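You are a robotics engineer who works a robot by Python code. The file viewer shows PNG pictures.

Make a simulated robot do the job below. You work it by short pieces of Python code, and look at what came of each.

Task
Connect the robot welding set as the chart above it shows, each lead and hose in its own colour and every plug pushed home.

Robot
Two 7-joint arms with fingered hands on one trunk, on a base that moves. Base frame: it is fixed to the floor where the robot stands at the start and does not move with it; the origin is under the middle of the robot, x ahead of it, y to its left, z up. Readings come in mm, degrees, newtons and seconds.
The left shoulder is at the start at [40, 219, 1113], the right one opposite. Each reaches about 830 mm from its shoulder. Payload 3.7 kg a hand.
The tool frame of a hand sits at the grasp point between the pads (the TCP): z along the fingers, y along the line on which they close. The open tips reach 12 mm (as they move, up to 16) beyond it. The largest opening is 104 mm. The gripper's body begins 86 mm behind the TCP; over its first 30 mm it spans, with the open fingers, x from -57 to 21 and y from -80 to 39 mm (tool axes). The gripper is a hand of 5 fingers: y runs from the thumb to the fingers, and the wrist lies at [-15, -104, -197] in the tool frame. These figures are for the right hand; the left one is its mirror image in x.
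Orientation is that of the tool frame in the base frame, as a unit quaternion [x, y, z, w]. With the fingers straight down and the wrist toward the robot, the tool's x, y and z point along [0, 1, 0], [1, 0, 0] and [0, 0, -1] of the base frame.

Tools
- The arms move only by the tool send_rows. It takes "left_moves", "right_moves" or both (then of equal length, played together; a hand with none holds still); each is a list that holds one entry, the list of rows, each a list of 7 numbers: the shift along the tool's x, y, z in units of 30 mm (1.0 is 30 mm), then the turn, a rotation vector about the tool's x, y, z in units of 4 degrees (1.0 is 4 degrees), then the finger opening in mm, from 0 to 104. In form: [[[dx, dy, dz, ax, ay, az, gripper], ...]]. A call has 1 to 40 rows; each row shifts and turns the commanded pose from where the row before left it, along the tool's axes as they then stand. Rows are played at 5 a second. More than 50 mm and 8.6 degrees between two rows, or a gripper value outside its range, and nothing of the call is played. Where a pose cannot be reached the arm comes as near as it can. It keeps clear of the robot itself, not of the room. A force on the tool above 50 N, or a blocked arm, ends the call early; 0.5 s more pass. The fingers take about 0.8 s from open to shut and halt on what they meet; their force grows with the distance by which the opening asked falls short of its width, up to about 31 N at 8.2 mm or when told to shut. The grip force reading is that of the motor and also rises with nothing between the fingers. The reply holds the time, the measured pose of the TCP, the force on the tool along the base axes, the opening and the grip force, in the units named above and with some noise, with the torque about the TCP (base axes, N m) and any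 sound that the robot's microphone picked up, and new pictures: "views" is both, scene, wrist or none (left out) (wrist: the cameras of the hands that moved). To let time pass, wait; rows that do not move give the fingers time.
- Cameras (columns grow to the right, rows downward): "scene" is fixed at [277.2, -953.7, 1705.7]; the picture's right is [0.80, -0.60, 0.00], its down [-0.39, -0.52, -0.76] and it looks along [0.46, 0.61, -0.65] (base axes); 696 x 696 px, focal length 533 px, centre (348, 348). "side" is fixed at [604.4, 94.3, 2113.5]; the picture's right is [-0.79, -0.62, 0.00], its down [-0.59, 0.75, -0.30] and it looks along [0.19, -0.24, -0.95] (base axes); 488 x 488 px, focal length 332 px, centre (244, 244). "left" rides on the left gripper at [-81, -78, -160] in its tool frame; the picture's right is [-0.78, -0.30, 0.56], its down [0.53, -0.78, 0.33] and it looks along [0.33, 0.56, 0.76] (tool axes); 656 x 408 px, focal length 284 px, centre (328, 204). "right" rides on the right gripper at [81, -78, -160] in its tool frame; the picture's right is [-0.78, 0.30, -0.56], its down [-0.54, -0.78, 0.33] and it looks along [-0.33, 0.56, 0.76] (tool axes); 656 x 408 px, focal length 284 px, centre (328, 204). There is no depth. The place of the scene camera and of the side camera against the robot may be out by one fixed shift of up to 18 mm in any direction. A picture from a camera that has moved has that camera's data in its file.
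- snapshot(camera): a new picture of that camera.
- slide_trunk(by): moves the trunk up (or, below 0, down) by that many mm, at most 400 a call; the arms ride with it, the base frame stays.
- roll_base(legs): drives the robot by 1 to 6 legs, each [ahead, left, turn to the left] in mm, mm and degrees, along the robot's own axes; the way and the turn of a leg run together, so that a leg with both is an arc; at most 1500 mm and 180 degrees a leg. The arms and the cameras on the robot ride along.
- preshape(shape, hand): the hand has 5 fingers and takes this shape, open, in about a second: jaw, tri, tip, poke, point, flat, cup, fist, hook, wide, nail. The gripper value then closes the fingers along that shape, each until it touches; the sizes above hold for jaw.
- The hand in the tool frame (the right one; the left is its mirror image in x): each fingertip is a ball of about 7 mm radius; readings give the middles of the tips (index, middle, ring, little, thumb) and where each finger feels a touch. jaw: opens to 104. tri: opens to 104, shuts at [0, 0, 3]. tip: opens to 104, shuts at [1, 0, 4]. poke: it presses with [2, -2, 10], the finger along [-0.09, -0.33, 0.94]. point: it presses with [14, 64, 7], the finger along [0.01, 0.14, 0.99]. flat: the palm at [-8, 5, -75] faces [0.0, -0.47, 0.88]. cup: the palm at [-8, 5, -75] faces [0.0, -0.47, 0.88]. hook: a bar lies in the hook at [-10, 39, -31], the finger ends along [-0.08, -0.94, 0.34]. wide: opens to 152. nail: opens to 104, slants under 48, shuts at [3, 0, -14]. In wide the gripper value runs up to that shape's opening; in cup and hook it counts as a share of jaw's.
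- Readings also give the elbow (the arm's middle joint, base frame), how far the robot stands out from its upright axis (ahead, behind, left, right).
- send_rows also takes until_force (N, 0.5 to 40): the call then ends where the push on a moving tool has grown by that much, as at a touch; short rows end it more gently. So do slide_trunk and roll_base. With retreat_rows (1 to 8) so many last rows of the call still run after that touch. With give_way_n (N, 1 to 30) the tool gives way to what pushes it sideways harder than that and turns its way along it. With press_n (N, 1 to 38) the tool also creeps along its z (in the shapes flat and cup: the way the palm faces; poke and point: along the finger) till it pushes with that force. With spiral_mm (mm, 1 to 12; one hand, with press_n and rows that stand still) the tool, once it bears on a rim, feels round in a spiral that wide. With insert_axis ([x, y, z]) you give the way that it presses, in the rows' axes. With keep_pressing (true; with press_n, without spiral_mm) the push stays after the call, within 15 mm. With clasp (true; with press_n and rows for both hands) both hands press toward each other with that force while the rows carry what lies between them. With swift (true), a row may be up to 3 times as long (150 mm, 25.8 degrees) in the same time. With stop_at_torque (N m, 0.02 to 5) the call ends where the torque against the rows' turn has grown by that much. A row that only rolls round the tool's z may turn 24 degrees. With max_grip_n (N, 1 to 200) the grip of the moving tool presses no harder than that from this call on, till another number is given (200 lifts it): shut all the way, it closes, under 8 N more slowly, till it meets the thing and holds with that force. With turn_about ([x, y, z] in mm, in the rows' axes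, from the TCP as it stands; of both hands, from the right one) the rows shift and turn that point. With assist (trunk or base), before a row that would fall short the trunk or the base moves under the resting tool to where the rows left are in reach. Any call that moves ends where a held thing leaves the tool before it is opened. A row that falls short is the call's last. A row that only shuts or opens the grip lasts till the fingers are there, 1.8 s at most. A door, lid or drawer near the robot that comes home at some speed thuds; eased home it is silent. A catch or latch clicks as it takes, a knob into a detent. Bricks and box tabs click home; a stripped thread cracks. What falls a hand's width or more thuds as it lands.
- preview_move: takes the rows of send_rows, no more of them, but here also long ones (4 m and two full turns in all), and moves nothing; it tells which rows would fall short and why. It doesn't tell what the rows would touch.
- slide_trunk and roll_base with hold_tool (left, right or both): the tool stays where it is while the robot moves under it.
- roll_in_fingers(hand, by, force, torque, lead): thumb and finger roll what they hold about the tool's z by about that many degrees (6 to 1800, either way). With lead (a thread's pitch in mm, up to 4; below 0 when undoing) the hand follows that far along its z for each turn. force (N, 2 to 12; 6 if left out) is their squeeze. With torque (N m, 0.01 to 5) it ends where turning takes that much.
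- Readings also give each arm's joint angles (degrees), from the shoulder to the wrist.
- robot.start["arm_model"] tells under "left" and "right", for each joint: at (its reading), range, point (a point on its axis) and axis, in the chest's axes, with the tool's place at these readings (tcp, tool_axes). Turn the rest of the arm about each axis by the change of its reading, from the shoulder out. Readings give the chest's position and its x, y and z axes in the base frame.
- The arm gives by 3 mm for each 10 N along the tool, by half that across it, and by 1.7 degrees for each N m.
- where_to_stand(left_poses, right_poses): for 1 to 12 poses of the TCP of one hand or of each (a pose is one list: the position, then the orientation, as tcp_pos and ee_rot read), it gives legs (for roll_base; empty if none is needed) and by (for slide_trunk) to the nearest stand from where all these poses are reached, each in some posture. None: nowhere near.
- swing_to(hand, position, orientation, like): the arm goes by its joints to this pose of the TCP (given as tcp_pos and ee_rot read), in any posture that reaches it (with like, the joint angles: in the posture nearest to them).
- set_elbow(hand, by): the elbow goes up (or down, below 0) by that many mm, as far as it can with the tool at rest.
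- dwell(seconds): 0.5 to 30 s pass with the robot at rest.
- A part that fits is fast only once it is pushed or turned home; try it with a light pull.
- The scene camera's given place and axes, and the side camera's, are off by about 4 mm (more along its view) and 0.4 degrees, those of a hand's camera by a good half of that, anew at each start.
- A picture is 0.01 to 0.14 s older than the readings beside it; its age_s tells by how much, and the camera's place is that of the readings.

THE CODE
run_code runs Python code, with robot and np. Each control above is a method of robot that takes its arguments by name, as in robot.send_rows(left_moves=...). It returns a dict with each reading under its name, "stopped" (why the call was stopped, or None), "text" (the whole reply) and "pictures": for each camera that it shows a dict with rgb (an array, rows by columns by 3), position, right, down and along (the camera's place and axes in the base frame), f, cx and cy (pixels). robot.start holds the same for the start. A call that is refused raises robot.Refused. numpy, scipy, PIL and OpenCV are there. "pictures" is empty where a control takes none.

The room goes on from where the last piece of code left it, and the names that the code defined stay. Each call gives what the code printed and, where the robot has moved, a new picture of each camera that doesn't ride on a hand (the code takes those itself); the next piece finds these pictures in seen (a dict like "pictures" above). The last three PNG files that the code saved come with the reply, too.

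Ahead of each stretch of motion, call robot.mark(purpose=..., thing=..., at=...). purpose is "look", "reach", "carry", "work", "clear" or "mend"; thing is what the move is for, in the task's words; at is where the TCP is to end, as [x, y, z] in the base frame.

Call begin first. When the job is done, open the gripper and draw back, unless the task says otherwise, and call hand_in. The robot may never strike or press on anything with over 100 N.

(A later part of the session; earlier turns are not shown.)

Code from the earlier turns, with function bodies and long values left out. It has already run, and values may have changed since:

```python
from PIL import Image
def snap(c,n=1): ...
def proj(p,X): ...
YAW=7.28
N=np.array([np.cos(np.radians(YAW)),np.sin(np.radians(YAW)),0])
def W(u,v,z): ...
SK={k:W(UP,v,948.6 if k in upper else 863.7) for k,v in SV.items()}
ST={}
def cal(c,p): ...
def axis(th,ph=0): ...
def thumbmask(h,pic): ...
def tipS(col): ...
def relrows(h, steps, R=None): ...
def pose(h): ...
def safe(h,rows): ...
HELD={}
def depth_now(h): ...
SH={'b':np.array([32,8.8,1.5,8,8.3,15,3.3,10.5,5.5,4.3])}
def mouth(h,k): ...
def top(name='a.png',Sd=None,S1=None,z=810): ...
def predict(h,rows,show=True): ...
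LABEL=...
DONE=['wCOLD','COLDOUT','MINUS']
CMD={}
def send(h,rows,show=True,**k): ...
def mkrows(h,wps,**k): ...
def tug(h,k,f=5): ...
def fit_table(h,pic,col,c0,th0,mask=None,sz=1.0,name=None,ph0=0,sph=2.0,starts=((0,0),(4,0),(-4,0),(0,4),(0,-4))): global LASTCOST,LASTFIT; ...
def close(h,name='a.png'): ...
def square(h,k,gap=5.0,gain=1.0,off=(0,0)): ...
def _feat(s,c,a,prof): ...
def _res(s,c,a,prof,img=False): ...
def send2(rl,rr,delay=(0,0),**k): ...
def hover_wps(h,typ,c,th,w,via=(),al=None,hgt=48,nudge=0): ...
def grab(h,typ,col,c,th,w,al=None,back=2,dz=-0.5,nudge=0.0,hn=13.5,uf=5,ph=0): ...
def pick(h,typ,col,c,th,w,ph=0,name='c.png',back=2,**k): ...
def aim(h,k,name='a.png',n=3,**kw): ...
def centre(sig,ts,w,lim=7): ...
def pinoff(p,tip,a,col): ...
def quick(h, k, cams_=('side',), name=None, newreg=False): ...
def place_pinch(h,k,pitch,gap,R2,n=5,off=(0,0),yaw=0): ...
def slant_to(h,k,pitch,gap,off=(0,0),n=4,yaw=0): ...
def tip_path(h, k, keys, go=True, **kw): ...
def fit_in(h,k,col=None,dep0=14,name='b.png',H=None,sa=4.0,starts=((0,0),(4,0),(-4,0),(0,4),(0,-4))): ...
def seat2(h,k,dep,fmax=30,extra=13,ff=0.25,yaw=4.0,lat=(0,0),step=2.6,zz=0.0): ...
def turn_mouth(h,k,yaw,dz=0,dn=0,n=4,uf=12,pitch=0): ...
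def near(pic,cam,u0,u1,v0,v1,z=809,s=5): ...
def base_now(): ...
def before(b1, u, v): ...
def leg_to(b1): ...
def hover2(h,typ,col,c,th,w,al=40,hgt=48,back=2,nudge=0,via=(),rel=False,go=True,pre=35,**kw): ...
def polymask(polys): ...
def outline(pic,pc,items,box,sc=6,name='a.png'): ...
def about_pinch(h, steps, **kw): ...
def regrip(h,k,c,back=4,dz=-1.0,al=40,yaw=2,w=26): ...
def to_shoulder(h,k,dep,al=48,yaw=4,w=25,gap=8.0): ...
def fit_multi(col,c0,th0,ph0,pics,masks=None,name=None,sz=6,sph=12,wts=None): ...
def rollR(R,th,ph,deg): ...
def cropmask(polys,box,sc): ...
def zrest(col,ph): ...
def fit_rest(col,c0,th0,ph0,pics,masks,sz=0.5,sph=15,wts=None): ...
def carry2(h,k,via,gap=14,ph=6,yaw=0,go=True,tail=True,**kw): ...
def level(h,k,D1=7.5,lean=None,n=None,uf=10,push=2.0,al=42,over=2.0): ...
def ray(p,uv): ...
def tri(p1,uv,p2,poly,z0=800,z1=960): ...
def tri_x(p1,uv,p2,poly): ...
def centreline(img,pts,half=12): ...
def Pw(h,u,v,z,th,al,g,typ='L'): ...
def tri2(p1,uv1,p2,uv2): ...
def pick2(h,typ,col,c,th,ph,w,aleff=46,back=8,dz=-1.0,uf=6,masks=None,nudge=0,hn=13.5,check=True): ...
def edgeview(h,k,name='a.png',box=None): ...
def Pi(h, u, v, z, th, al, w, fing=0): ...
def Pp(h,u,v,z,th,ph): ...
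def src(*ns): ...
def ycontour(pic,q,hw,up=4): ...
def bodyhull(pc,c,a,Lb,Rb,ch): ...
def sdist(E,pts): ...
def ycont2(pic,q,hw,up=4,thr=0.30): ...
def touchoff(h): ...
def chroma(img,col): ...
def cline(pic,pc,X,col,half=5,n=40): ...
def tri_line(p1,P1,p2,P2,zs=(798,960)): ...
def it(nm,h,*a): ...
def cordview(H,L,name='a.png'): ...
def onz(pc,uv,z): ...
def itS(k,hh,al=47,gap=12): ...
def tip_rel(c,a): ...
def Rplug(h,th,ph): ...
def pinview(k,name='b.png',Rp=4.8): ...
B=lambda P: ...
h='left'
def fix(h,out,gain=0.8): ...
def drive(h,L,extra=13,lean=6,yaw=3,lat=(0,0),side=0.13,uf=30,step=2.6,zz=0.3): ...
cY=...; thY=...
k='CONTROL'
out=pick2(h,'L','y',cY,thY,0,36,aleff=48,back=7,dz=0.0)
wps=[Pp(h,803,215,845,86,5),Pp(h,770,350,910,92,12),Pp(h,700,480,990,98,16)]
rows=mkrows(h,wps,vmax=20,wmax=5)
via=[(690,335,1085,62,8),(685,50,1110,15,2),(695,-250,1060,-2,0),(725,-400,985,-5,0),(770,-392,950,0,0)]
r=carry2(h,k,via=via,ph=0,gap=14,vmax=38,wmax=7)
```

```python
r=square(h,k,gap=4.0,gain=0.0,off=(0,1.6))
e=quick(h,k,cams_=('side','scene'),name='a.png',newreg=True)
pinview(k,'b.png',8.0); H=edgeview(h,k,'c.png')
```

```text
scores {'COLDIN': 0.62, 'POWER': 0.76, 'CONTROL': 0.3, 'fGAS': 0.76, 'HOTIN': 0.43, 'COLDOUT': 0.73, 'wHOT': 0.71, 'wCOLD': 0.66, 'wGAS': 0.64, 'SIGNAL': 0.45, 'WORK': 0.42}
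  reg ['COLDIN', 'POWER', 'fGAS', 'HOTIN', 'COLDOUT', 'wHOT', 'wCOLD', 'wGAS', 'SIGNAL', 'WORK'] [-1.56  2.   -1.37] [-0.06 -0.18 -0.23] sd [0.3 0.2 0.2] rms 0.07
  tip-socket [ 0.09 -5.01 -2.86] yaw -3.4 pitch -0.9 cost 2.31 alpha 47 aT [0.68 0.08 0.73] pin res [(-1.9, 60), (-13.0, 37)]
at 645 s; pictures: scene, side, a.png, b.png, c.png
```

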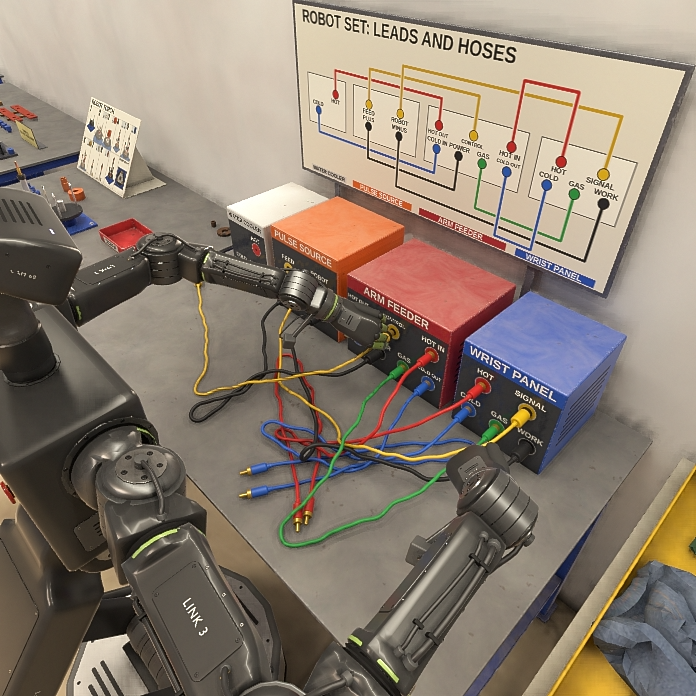

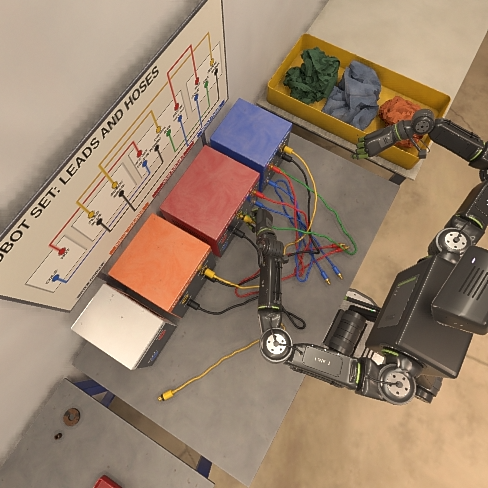

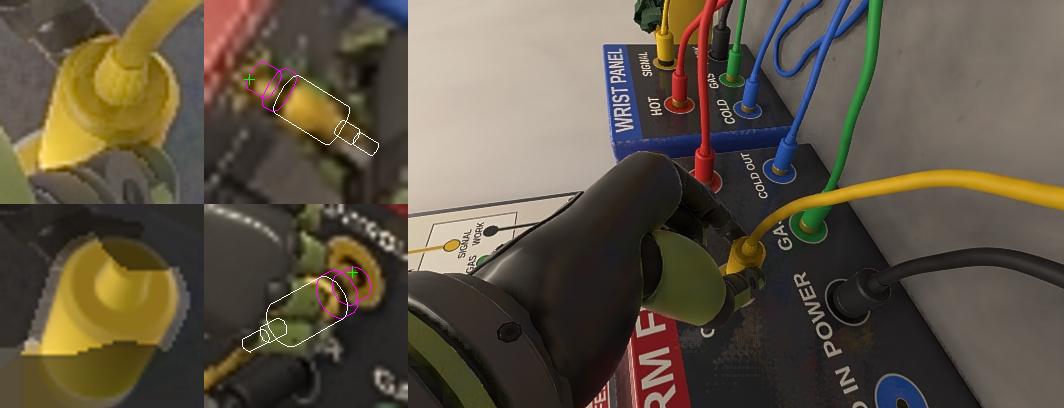

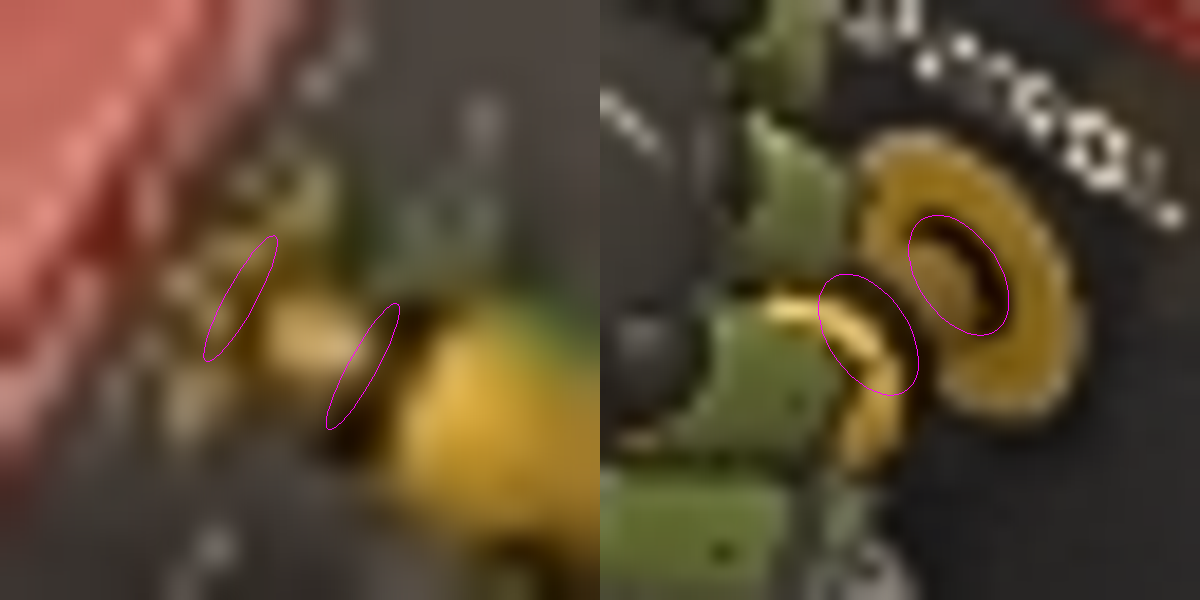

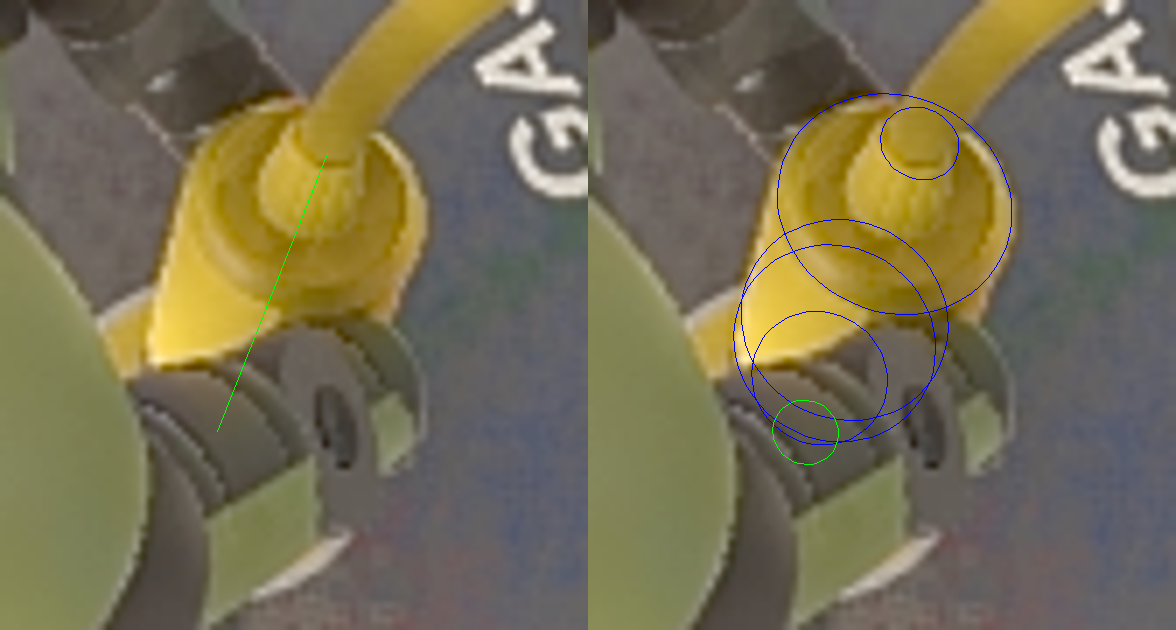

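```python
def assume(h,k,dep,a=None):
    d=HELD[h]; p,R=pose(h); a=N if a is None else a; tip=SK[k]+dep*N; d['S']=SK[k].copy(); d['tipT']=R.T@(tip-p); d['aT']=R.T@a; d['cT']=d['tipT']-tipS(d['col'])*d['aT']; d['cT0']=d['cT'].copy()
assume(h,k,-4)
robot.mark(purpose="work",thing="push plug into CONTROL",at=list(pose(h)[0]+17*N))
r=send(h,relrows(h,[1.8*N]*8),until_force=5); dep=depth_now(h); mouth(h,k); pinview(k,'b.png',8.0)
```

```text
t 647.3 stopped: stopped in row 7 (left hand): the force on the tool changed by as much as was asked; the commanded pose now lies on the row's line, as far along as the tool got
  left uvz [ 832.71 -389.86  949.1 ] F [ 1.19 -0.15 -1.1 ] w 15.7 g 31.4 q [86.2, 16.1, -94.8, 76.9, 60.9, -30.7, -27.7] elb [ 541.  -40. 1132.]
  | left_touch: [[-1.1, 11.7, 2.6], -, -, -, [0.4, -9.2, 1.6]]
  | left joints allow a turn about the tool's z of: [90.0, -120.0]
  | stopped in row 7 (left hand): the force on the tool changed by as much as was asked; the commanded pose now lies on the row's line, as far along as the tool got
  depth/offset by hand pose [5.25 1.27 2.8 ]
  F [ 1.19 -0.15 -1.1 ] moment about mouth [-0.098, -0.007, -0.006] tips [[-0.5, 13.1, 3.3], [-0.9, -15.1, 2.3]]
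at 647 s; pictures: scene, side, b.png
```

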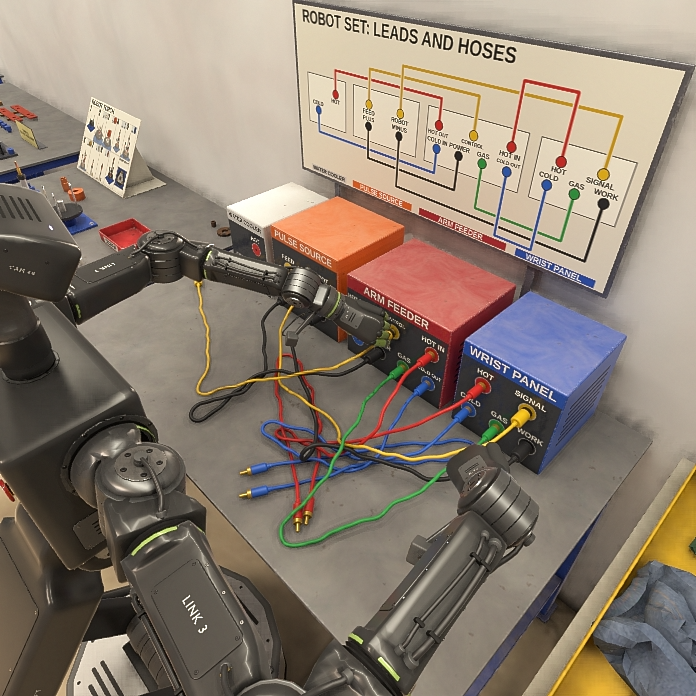

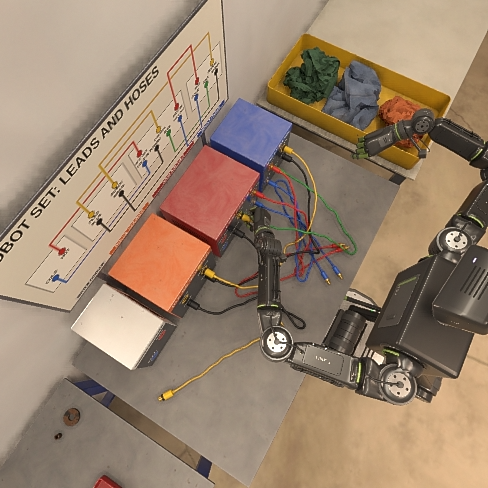

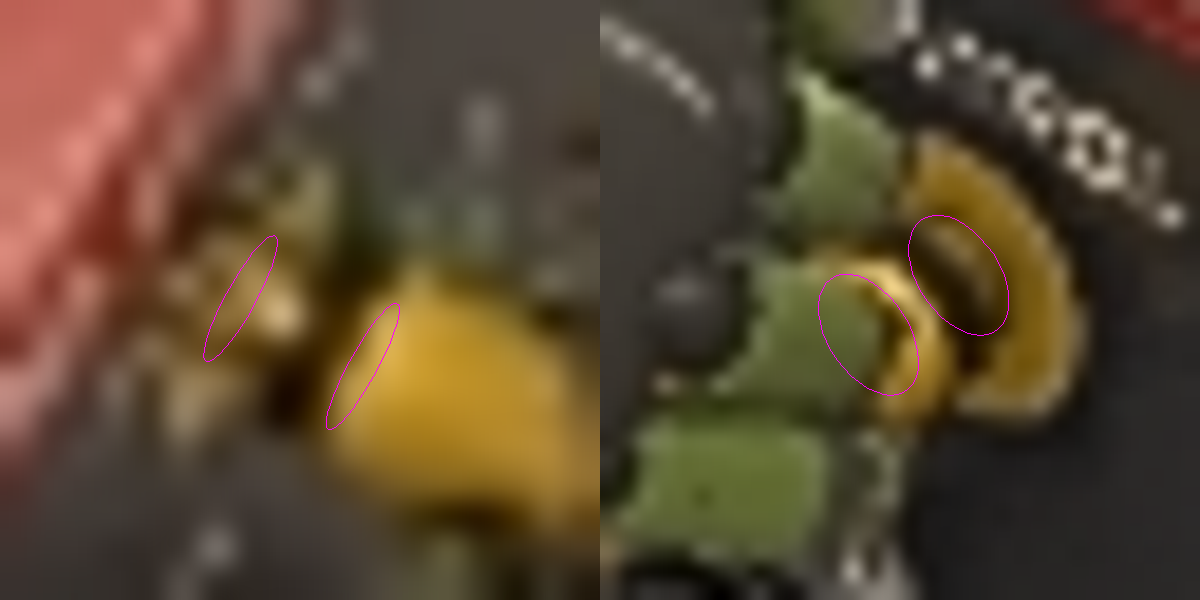

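```python
r,sn=drive(h,7.5,extra=12,lean=1.5,yaw=3,lat=(0,-0.5),step=2.3); print('snap',sn)
x,c,a=fit_in(h,k,dep0=10,starts=((0,0),),name='a.png')
if sn and x[0]>9.3:
    r,dep=tug(h,k); x,c,a=fit_in(h,k,dep0=10.8,starts=((0,0),),name=None)
    if x[0]>9.3: DONE.append(k)
print(DONE)
Sd=snap('side',8); Image.fromarray(near(Sd,'side',660,860,180,380,z=812,s=4)).save('b.png')
```

```text
t 649.5 stopped: None
  left uvz [ 842.89 -390.66  950.3 ] F [-17.22   2.5   -0.4 ] w 16.6 g 31.1 q [86.5, 15.0, -95.7, 72.2, 70.3, -26.9, -39.2] elb [ 540.  -47. 1134.]
  | left_touch: [[-2.3, 10.6, 3.0], -, -, -, [-4.4, -9.7, 0.9]]
  | left joints allow a turn about the tool's z of: [80.0, 0.0]
  | heard: snap
  depth/offset by hand pose [15.6  -1.85  4.21]
  F [-17.22   2.5   -0.4 ] moment about mouth [0.016, 0.041, -0.081] tips [[-1.9, 12.7, 2.8], [-5.5, -15.3, 1.8]]
snap True
  in socket: depth 11.7 yaw 3.7 pitch 1.8 dv 0.4 dz 1.5 cost 1.08 pinch-centre [-4.8   0.56 -1.27]
  pull L 12.9 F [ 2.86 -1.27 -0.6 ] None []
  depth/offset by hand pose [12.03 -0.79  3.1 ]
  in socket: depth 10.1 yaw 1.2 pitch 1.1 dv -0.1 dz 0.7 cost 1.13 pinch-centre [-4.17 -0.15 -1.69]
['wCOLD', 'COLDOUT', 'MINUS', 'PLUS', 'WORK', 'wGAS', 'wHOT', 'HOTIN', 'SIGNAL', 'ROBOT', 'fGAS', 'POWER', 'CONTROL']
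at 651 s; pictures: scene, side, a.png, b.png
```

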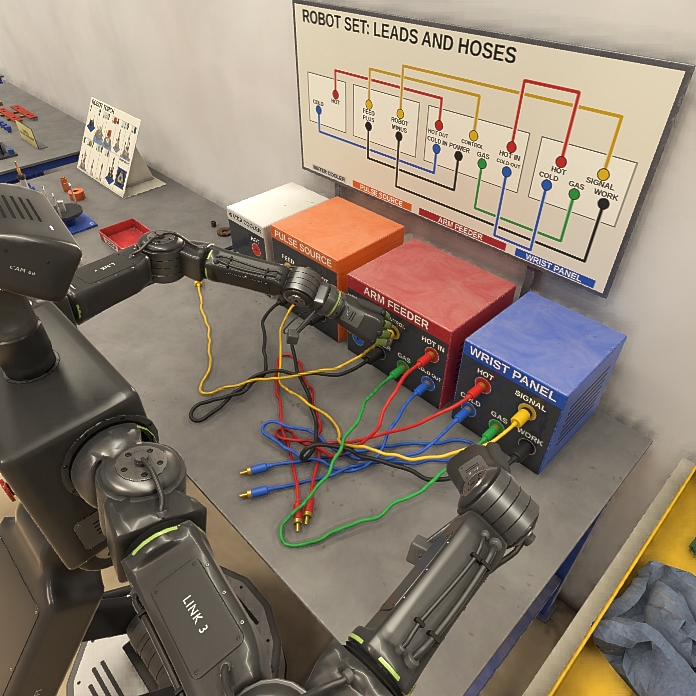

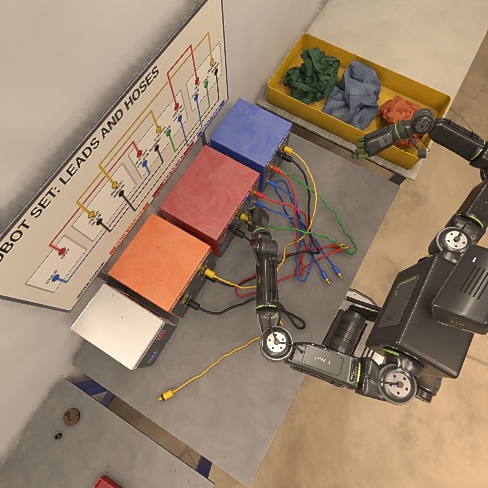

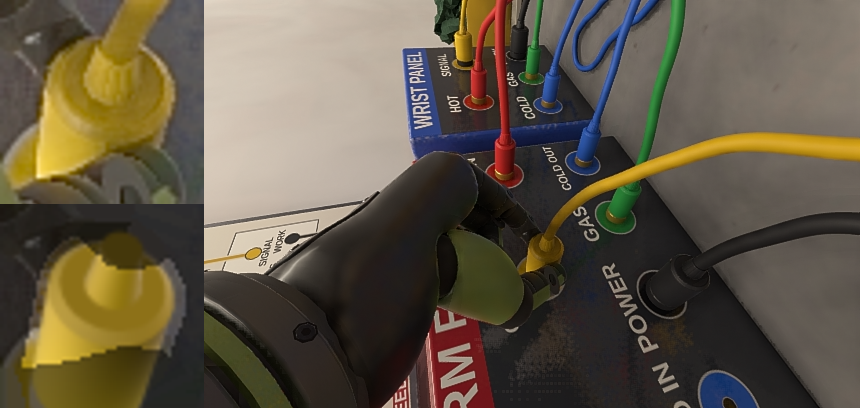

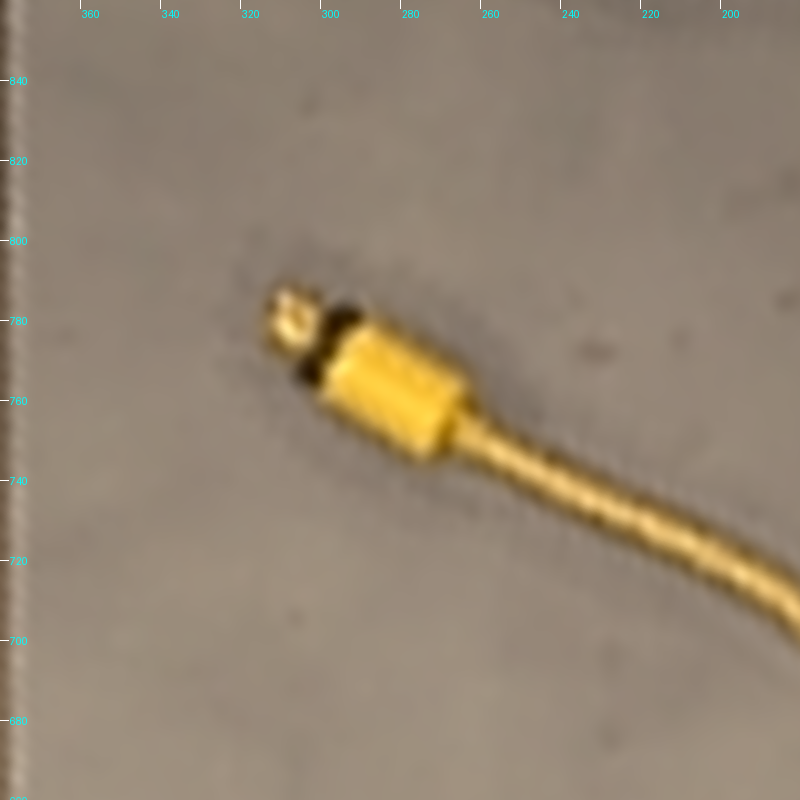

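```python
cY=W(762.5,281,811.8); thY=YAW+61
H=hover2(h,'L','y',cY,thY,37,al=48,hgt=45,back=7,via=[(745,-280,1050,8),(720,20,1060,35),(740,230,960,58)],pre=0,rel=True,vmax=38,wmax=7.3)
if H is not None:
    pH=cal(h,H); cY,thY=fit_table(h,H,'y',cY,thY,mask=thumbmask(h,H),sz=1,sph=4,starts=((0,0),(3,0),(-3,0)))
    q=proj(pH,cY).astype(int); b=np.array((q[0]-60,q[1]-60,q[0]+60,q[1]+60)); outline(H,pH,[(cY,axis(thY,0),SH['y'])],b,6,'a.png')
S1=snap('scene',12); pS=cal('scene',S1); ims=[]
for kk,col,dp in (('CONTROL','y',11),('ROBOT','y',11),('POWER','k',20)):
    q=proj(pS,SK[kk]-15*N).astype(int); b=np.array((q[0]-20,q[1]-20,q[0]+20,q[1]+20)); ims.append(np.array(outline(S1,pS,[(SK[kk]+(dp-tipS(col))*N,N,SH[col])],b,11,None)))
Image.fromarray(np.hstack(ims)).save('b.png')
```

```text
predicted q [ 74.  74. -99.  75.  35. -17.   4.] e 0.0 elbow [ 334.  190. 1121.] lowest 1121
t 658.0 stopped: None
  left uvz [759.86 272.51 862.1 ] F [-0.4  -0.76 -0.2 ] w 37.9 g 0.1 q [71.5, 73.9, -94.3, 74.9, 37.8, -17.7, -1.0] elb [ 331.  188. 1122.]
  | left joints allow a turn about the tool's z of: [0.0, 0.0]
  table: c [721.21 377.68 810.81] uv [763.25 283.24 810.81] th 65.0 pitch -0.2 cost 1.23
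at 658 s; pictures: scene, side, a.png, b.png
```

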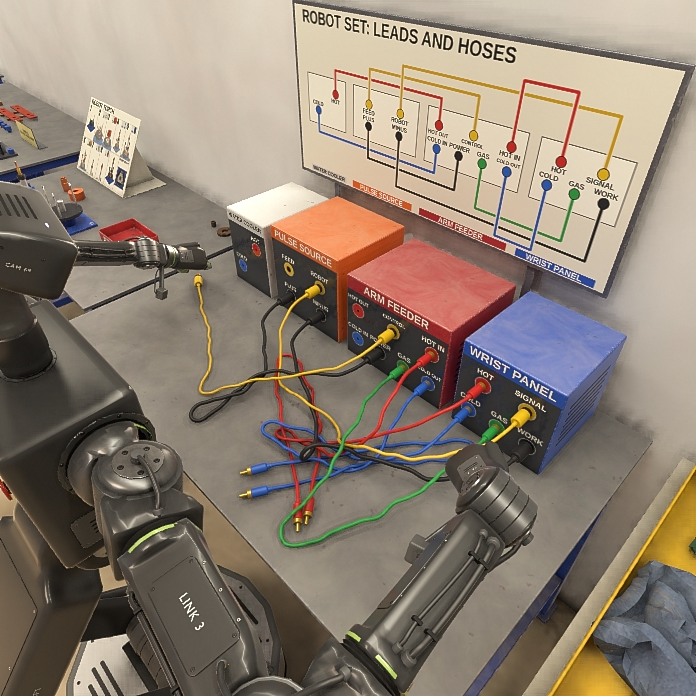

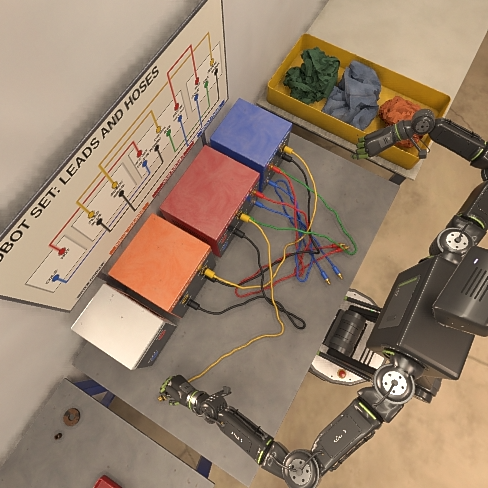

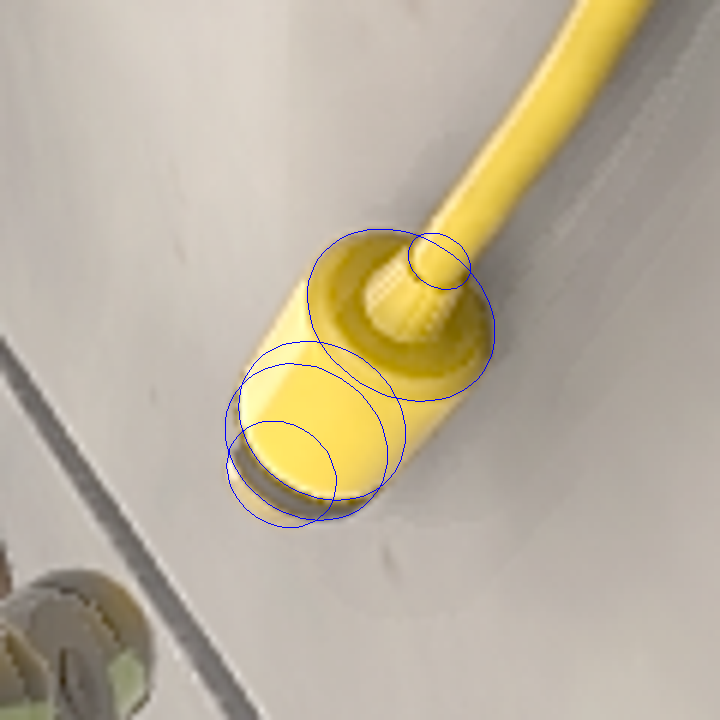

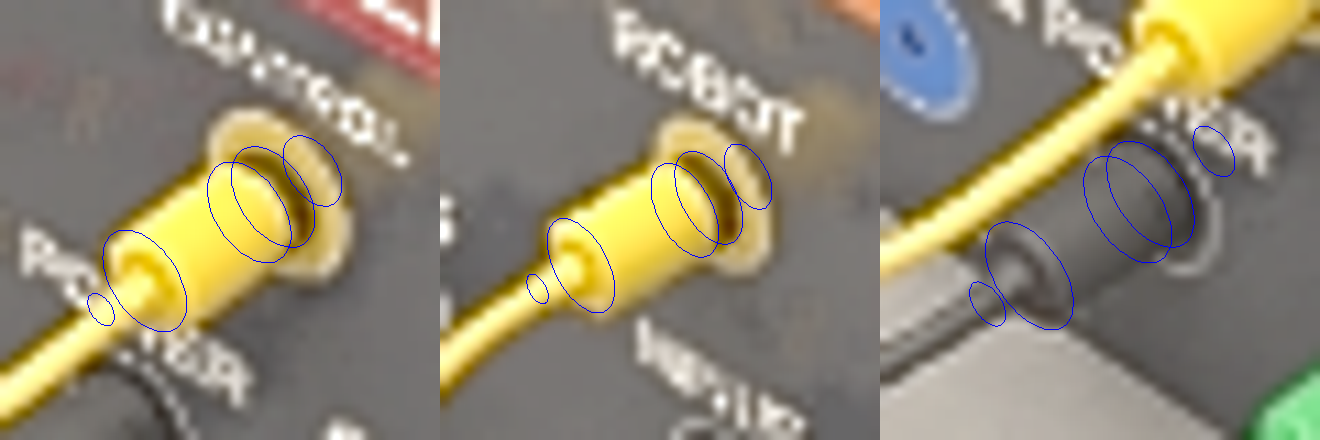

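```python
k='FEED'; cY[2]=811.8; ok=False
out=pick2(h,'L','y',cY,thY,0,37,aleff=48,back=7,dz=0.0)
if out is not None:
    ea,ey,eu=out[:3]
    if not(abs(ea)<2.2 and abs(ey)<2.5 and abs(eu)<1.1) and max(abs(ea),abs(ey),abs(eu))<5: fix(h,out)
    if max(abs(ea),abs(ey),abs(eu))<5: ok=close(h,'c.png')
if ok:
    via=[(752,255,870,54,0),(730,120,965,25,0),(760,-10,955,3,0)]
    r=carry2(h,k,via=via,ph=0,gap=14,vmax=32,wmax=7)
    if r is not None:
        e=quick(h,k,cams_=('side',),name='a.png',newreg=True); print(ST['left_touch'])
        H=edgeview(h,k,'b.png')
```

```text
t 660.6 stopped: None
  left uvz [760.83 273.8  811.7 ] F [-0.73 -0.21 -1.1 ] w 37.9 g 0.1 q [61.5, 69.9, -89.8, 67.2, 31.5, -9.0, 3.2] elb [ 340.  182. 1094.]
  | left joints allow a turn about the tool's z of: [0.0, 0.0]
  err uvz [ 0.06 -0.32 -2.12] rot [-0.02  0.18  0.08]
  table: c [721.47 379.31 812.01] uv [763.72 284.83 812.01] th 66.2 pitch 1.4 cost 1.34
  off: along 0.2 side -0.2 up 2.1
  closed w 14.5 g 30.7 F [0.1, -0.1, 0.3] touch [[-1.4, 13.5, 4.2], None, None, None, [0.2, -9.1, 3.3]] tips [[-1.5, 15.9, 3.6], [0.6, -12.8, 1.6]]
  held: yaw 61.6 pitch 1.2 cost 1.47 | tool c [4.03 1.1  6.68] a [0.685, -0.067, 0.725] pinch s=-6.1 off [-0.33  0.05  0.31]
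  hold ok: True
  predicted q [  96.   59. -111.   77.  148.  -35. -126.] e 0.0 elbow [ 411.  154. 1165.] lowest 1102
  rows 18
t 667.2 stopped: None
  left uvz [815.12 -24.08 947.8 ] F [ 0.48 -0.16  0.  ] w 14.2 g 31.1 q [88.8, 59.6, -99.7, 76.6, 140.0, -37.7, -121.3] elb [ 408.  154. 1148.]
  | left_touch: [[-1.4, 13.1, 3.6], -, -, -, [-1.1, -8.5, 3.7]]
  | left joints allow a turn about the tool's z of: [180.0, -110.0]
  err uvz [2.55 1.19 1.49] rot [-0.05 -0.17  0.05]
  scores {'FEED': 0.28, 'ROBOT': 0.28, 'PLUS': 0.7, 'MINUS': 0.44, 'HOTOUT': 0.79, 'COLDIN': 0.76, 'POWER': 0.39, 'CONTROL': 0.49, 'fGAS': 0.35, 'HOTIN': 0.16, 'COLDOUT': 0.27, 'wHOT': 0.18, 'wCOLD': 0.26, 'wGAS': 0.18, 'SIGNAL': 0.13, 'WORK': 0.13}
  reg ['PLUS', 'MINUS', 'HOTOUT', 'COLDIN', 'CONTROL'] [0.26 3.17 1.75] [-0.06 -0.2  -0.11] sd [0.7 0.2 0.5] rms 0.03
  tip-socket [-12.96  -1.15   0.93] yaw -0.5 pitch 1.5 cost 1.18 alpha 45 aT [ 0.7  -0.06  0.71] pin res [(-0.3, 65)]
[[-1.4, 13.1, 3.6], None, None, None, [-1.1, -8.5, 3.7]]
at 667 s; pictures: scene, side, c.png, a.png, b.png
```

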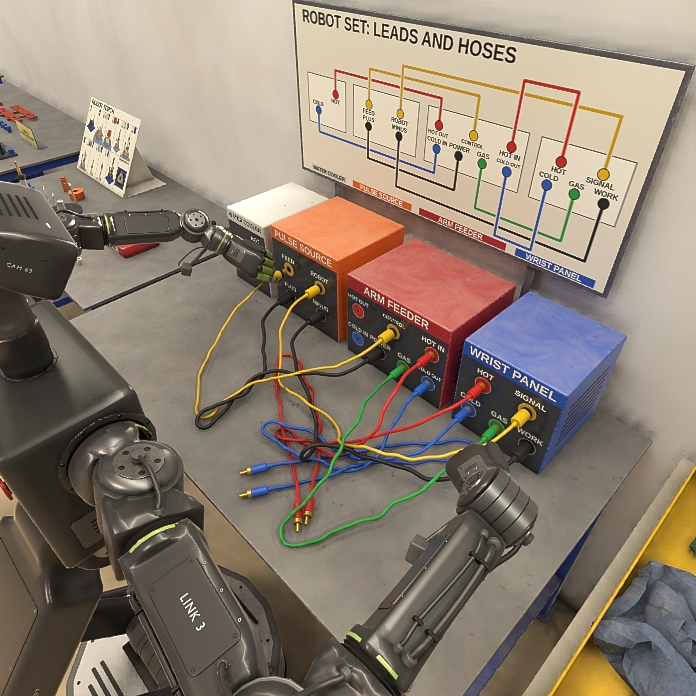

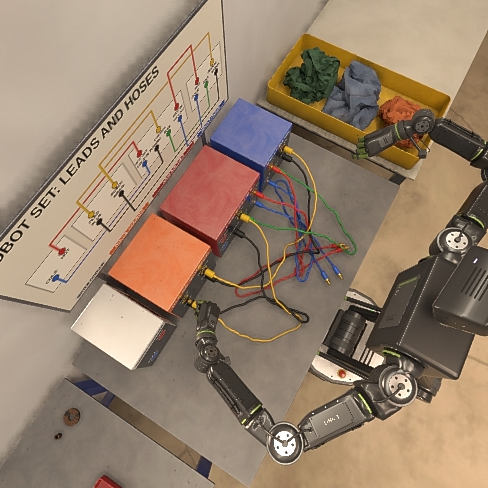

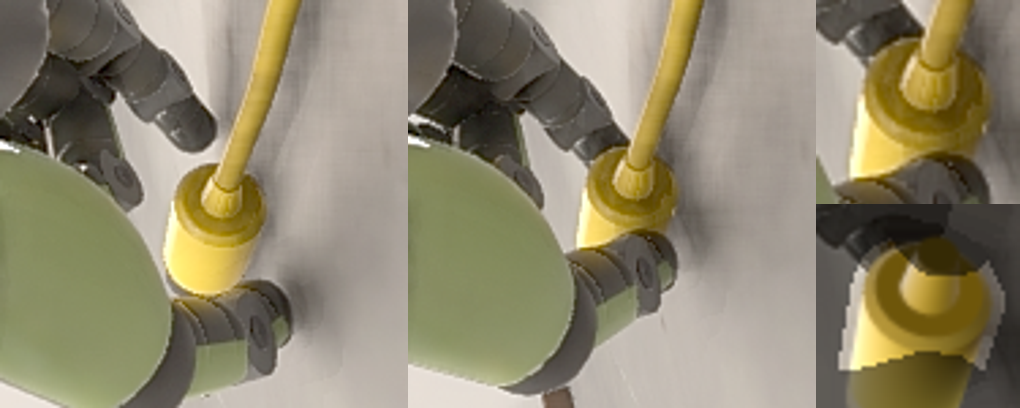

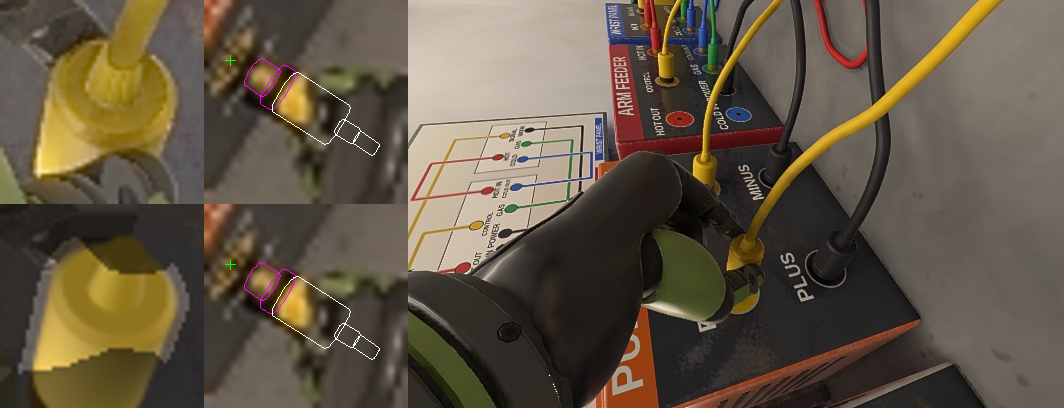

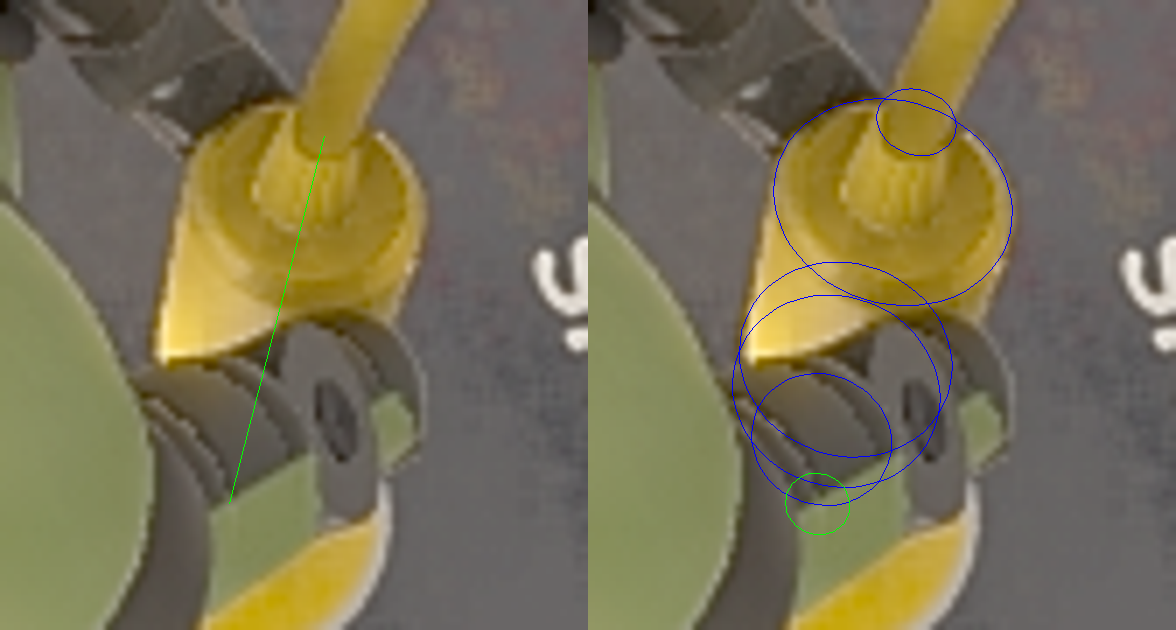

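```python
import inspect
r=square(h,k,gap=4,gain=0,off=(0,1.0)); pinview(k,'b.png',8.0); print(ST[h+'_contact_force'])
```

```text
[-0.7, -0.1, -0.7]
at 669 s; pictures: scene, side, b.png
```

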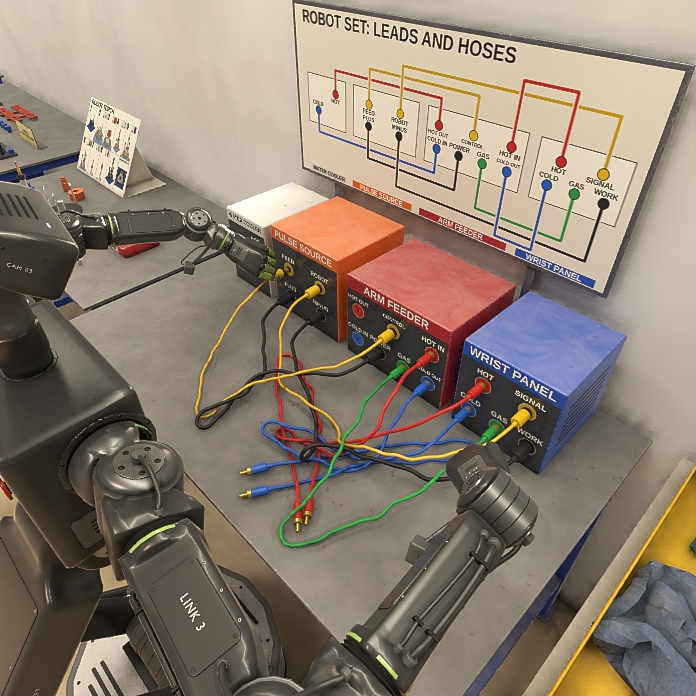

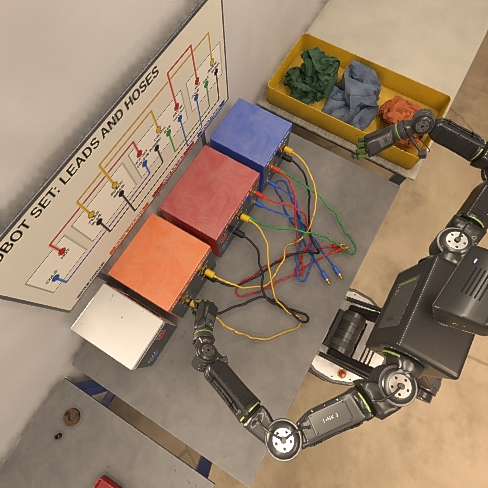

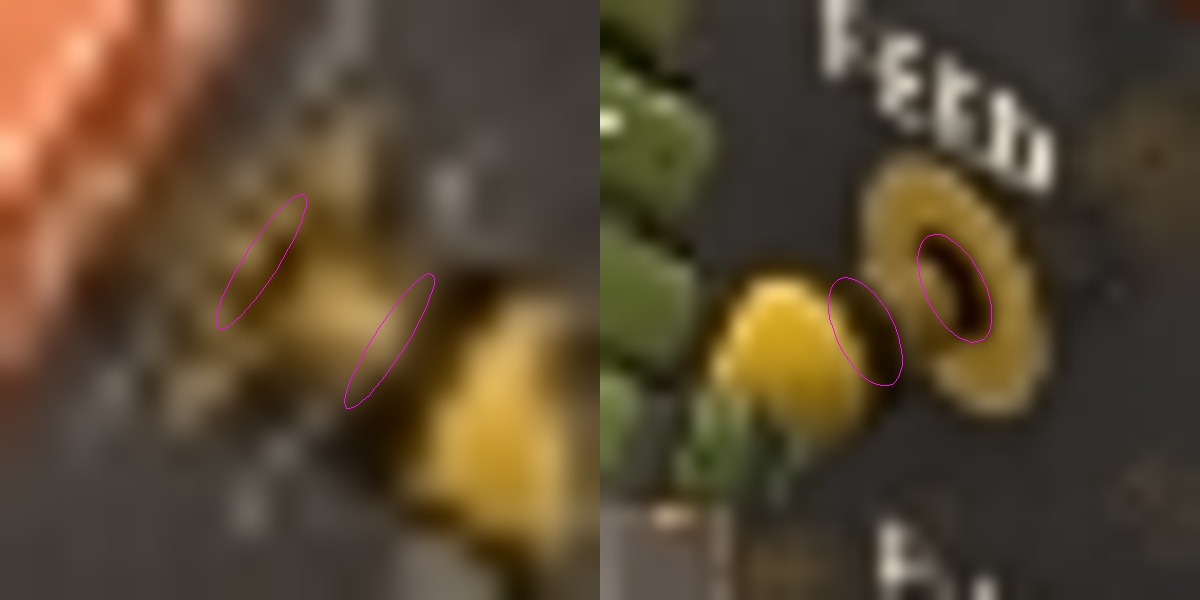

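```python
assume(h,k,-4)
robot.mark(purpose="work",thing="push plug into "+LABEL[k],at=list(pose(h)[0]+15*N))
r=send(h,relrows(h,[1.8*N]*8),until_force=5); print(depth_now(h))
H=snap(h,3); Image.fromarray(H['rgb']).save('a.png'); pinview(k,'b.png',8.0)
```

```text
t 671.3 stopped: stopped in row 8 (left hand): the force on the tool changed by as much as was asked; the commanded pose now lies on the row's line, as far along as the tool got
  left uvz [832.28 -22.34 947.8 ] F [-1.24  0.56 -0.8 ] w 14.2 g 31.4 q [87.6, 56.5, -97.8, 71.0, 140.7, -40.1, -122.7] elb [ 422.  144. 1142.]
  | left_touch: [[0.3, 12.4, 3.5], -, -, -, [-1.2, -8.3, 2.9]]
  | left joints allow a turn about the tool's z of: [170.0, -110.0]
  | stopped in row 8 (left hand): the force on the tool changed by as much as was asked; the commanded pose now lies on the row's line, as far along as the tool got
  depth/offset by hand pose [6.35 1.32 0.58]
6.351050055327482
at 671 s; pictures: scene, side, a.png, b.png
```

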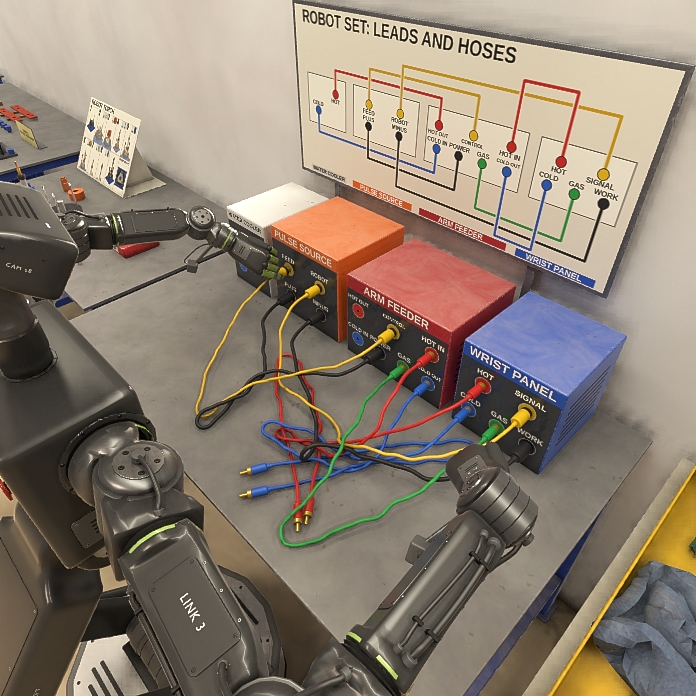

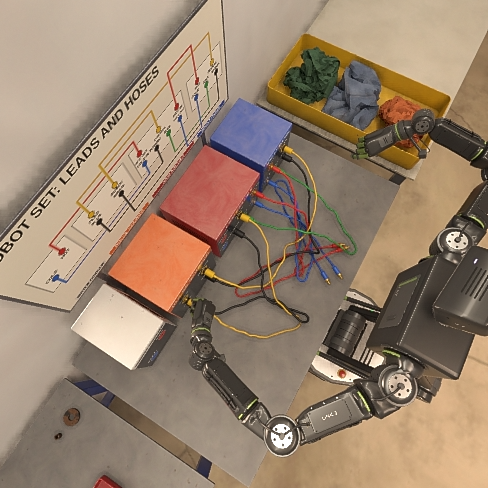

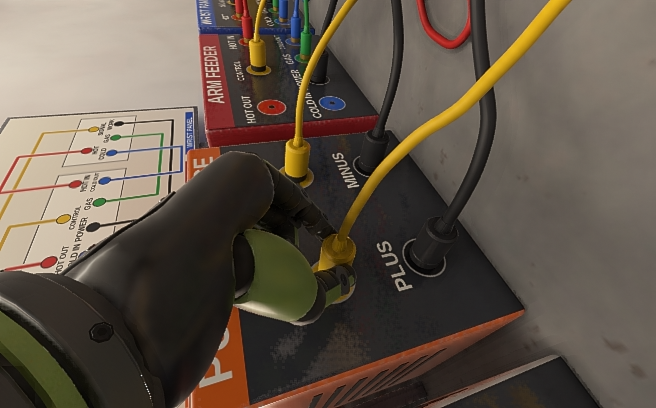

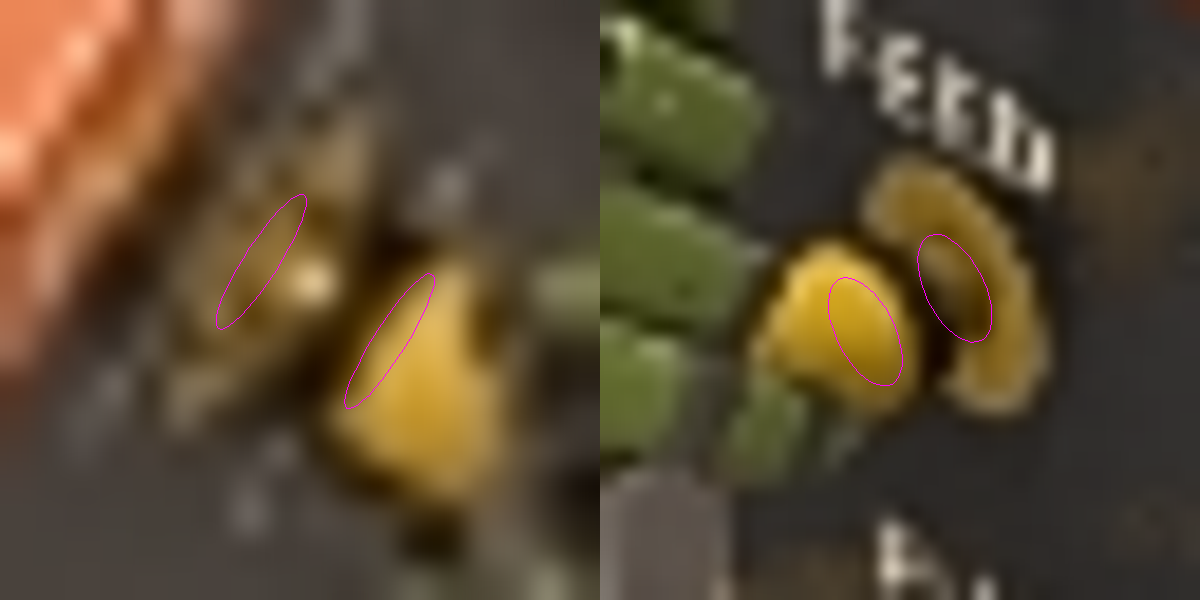

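```python
r,sn=drive(h,6.5,extra=12,lean=1.5,yaw=3,step=2.3); print(sn)
x,c_,a_=fit_in(h,k,dep0=10)
```

```text
t 673.6 stopped: None
  left uvz [842.39 -22.12 948.2 ] F [-17.56  -0.18  -0.6 ] w 16.4 g 30.8 q [83.5, 53.3, -91.3, 64.0, 140.5, -45.8, -127.5] elb [ 432.  135. 1129.]
  | left_touch: [[-0.8, 13.2, 3.3], -, -, -, [-2.4, -8.6, 1.6]]
  | left joints allow a turn about the tool's z of: [170.0, -110.0]
  | heard: snap
  depth/offset by hand pose [16.68 -0.34  1.68]
  F [-17.56  -0.18  -0.6 ] moment about mouth [-0.023, 0.019, 0.053] tips [[-0.4, 16.2, 4.1], [-3.1, -11.7, 2.3]]
True
  in socket: depth 12.3 yaw -0.4 pitch 1.3 dv -0.2 dz 1.0 cost 0.98 pinch-centre [-3.24 -0.56 -1.02]
at 674 s; pictures: scene, side, b.png
```

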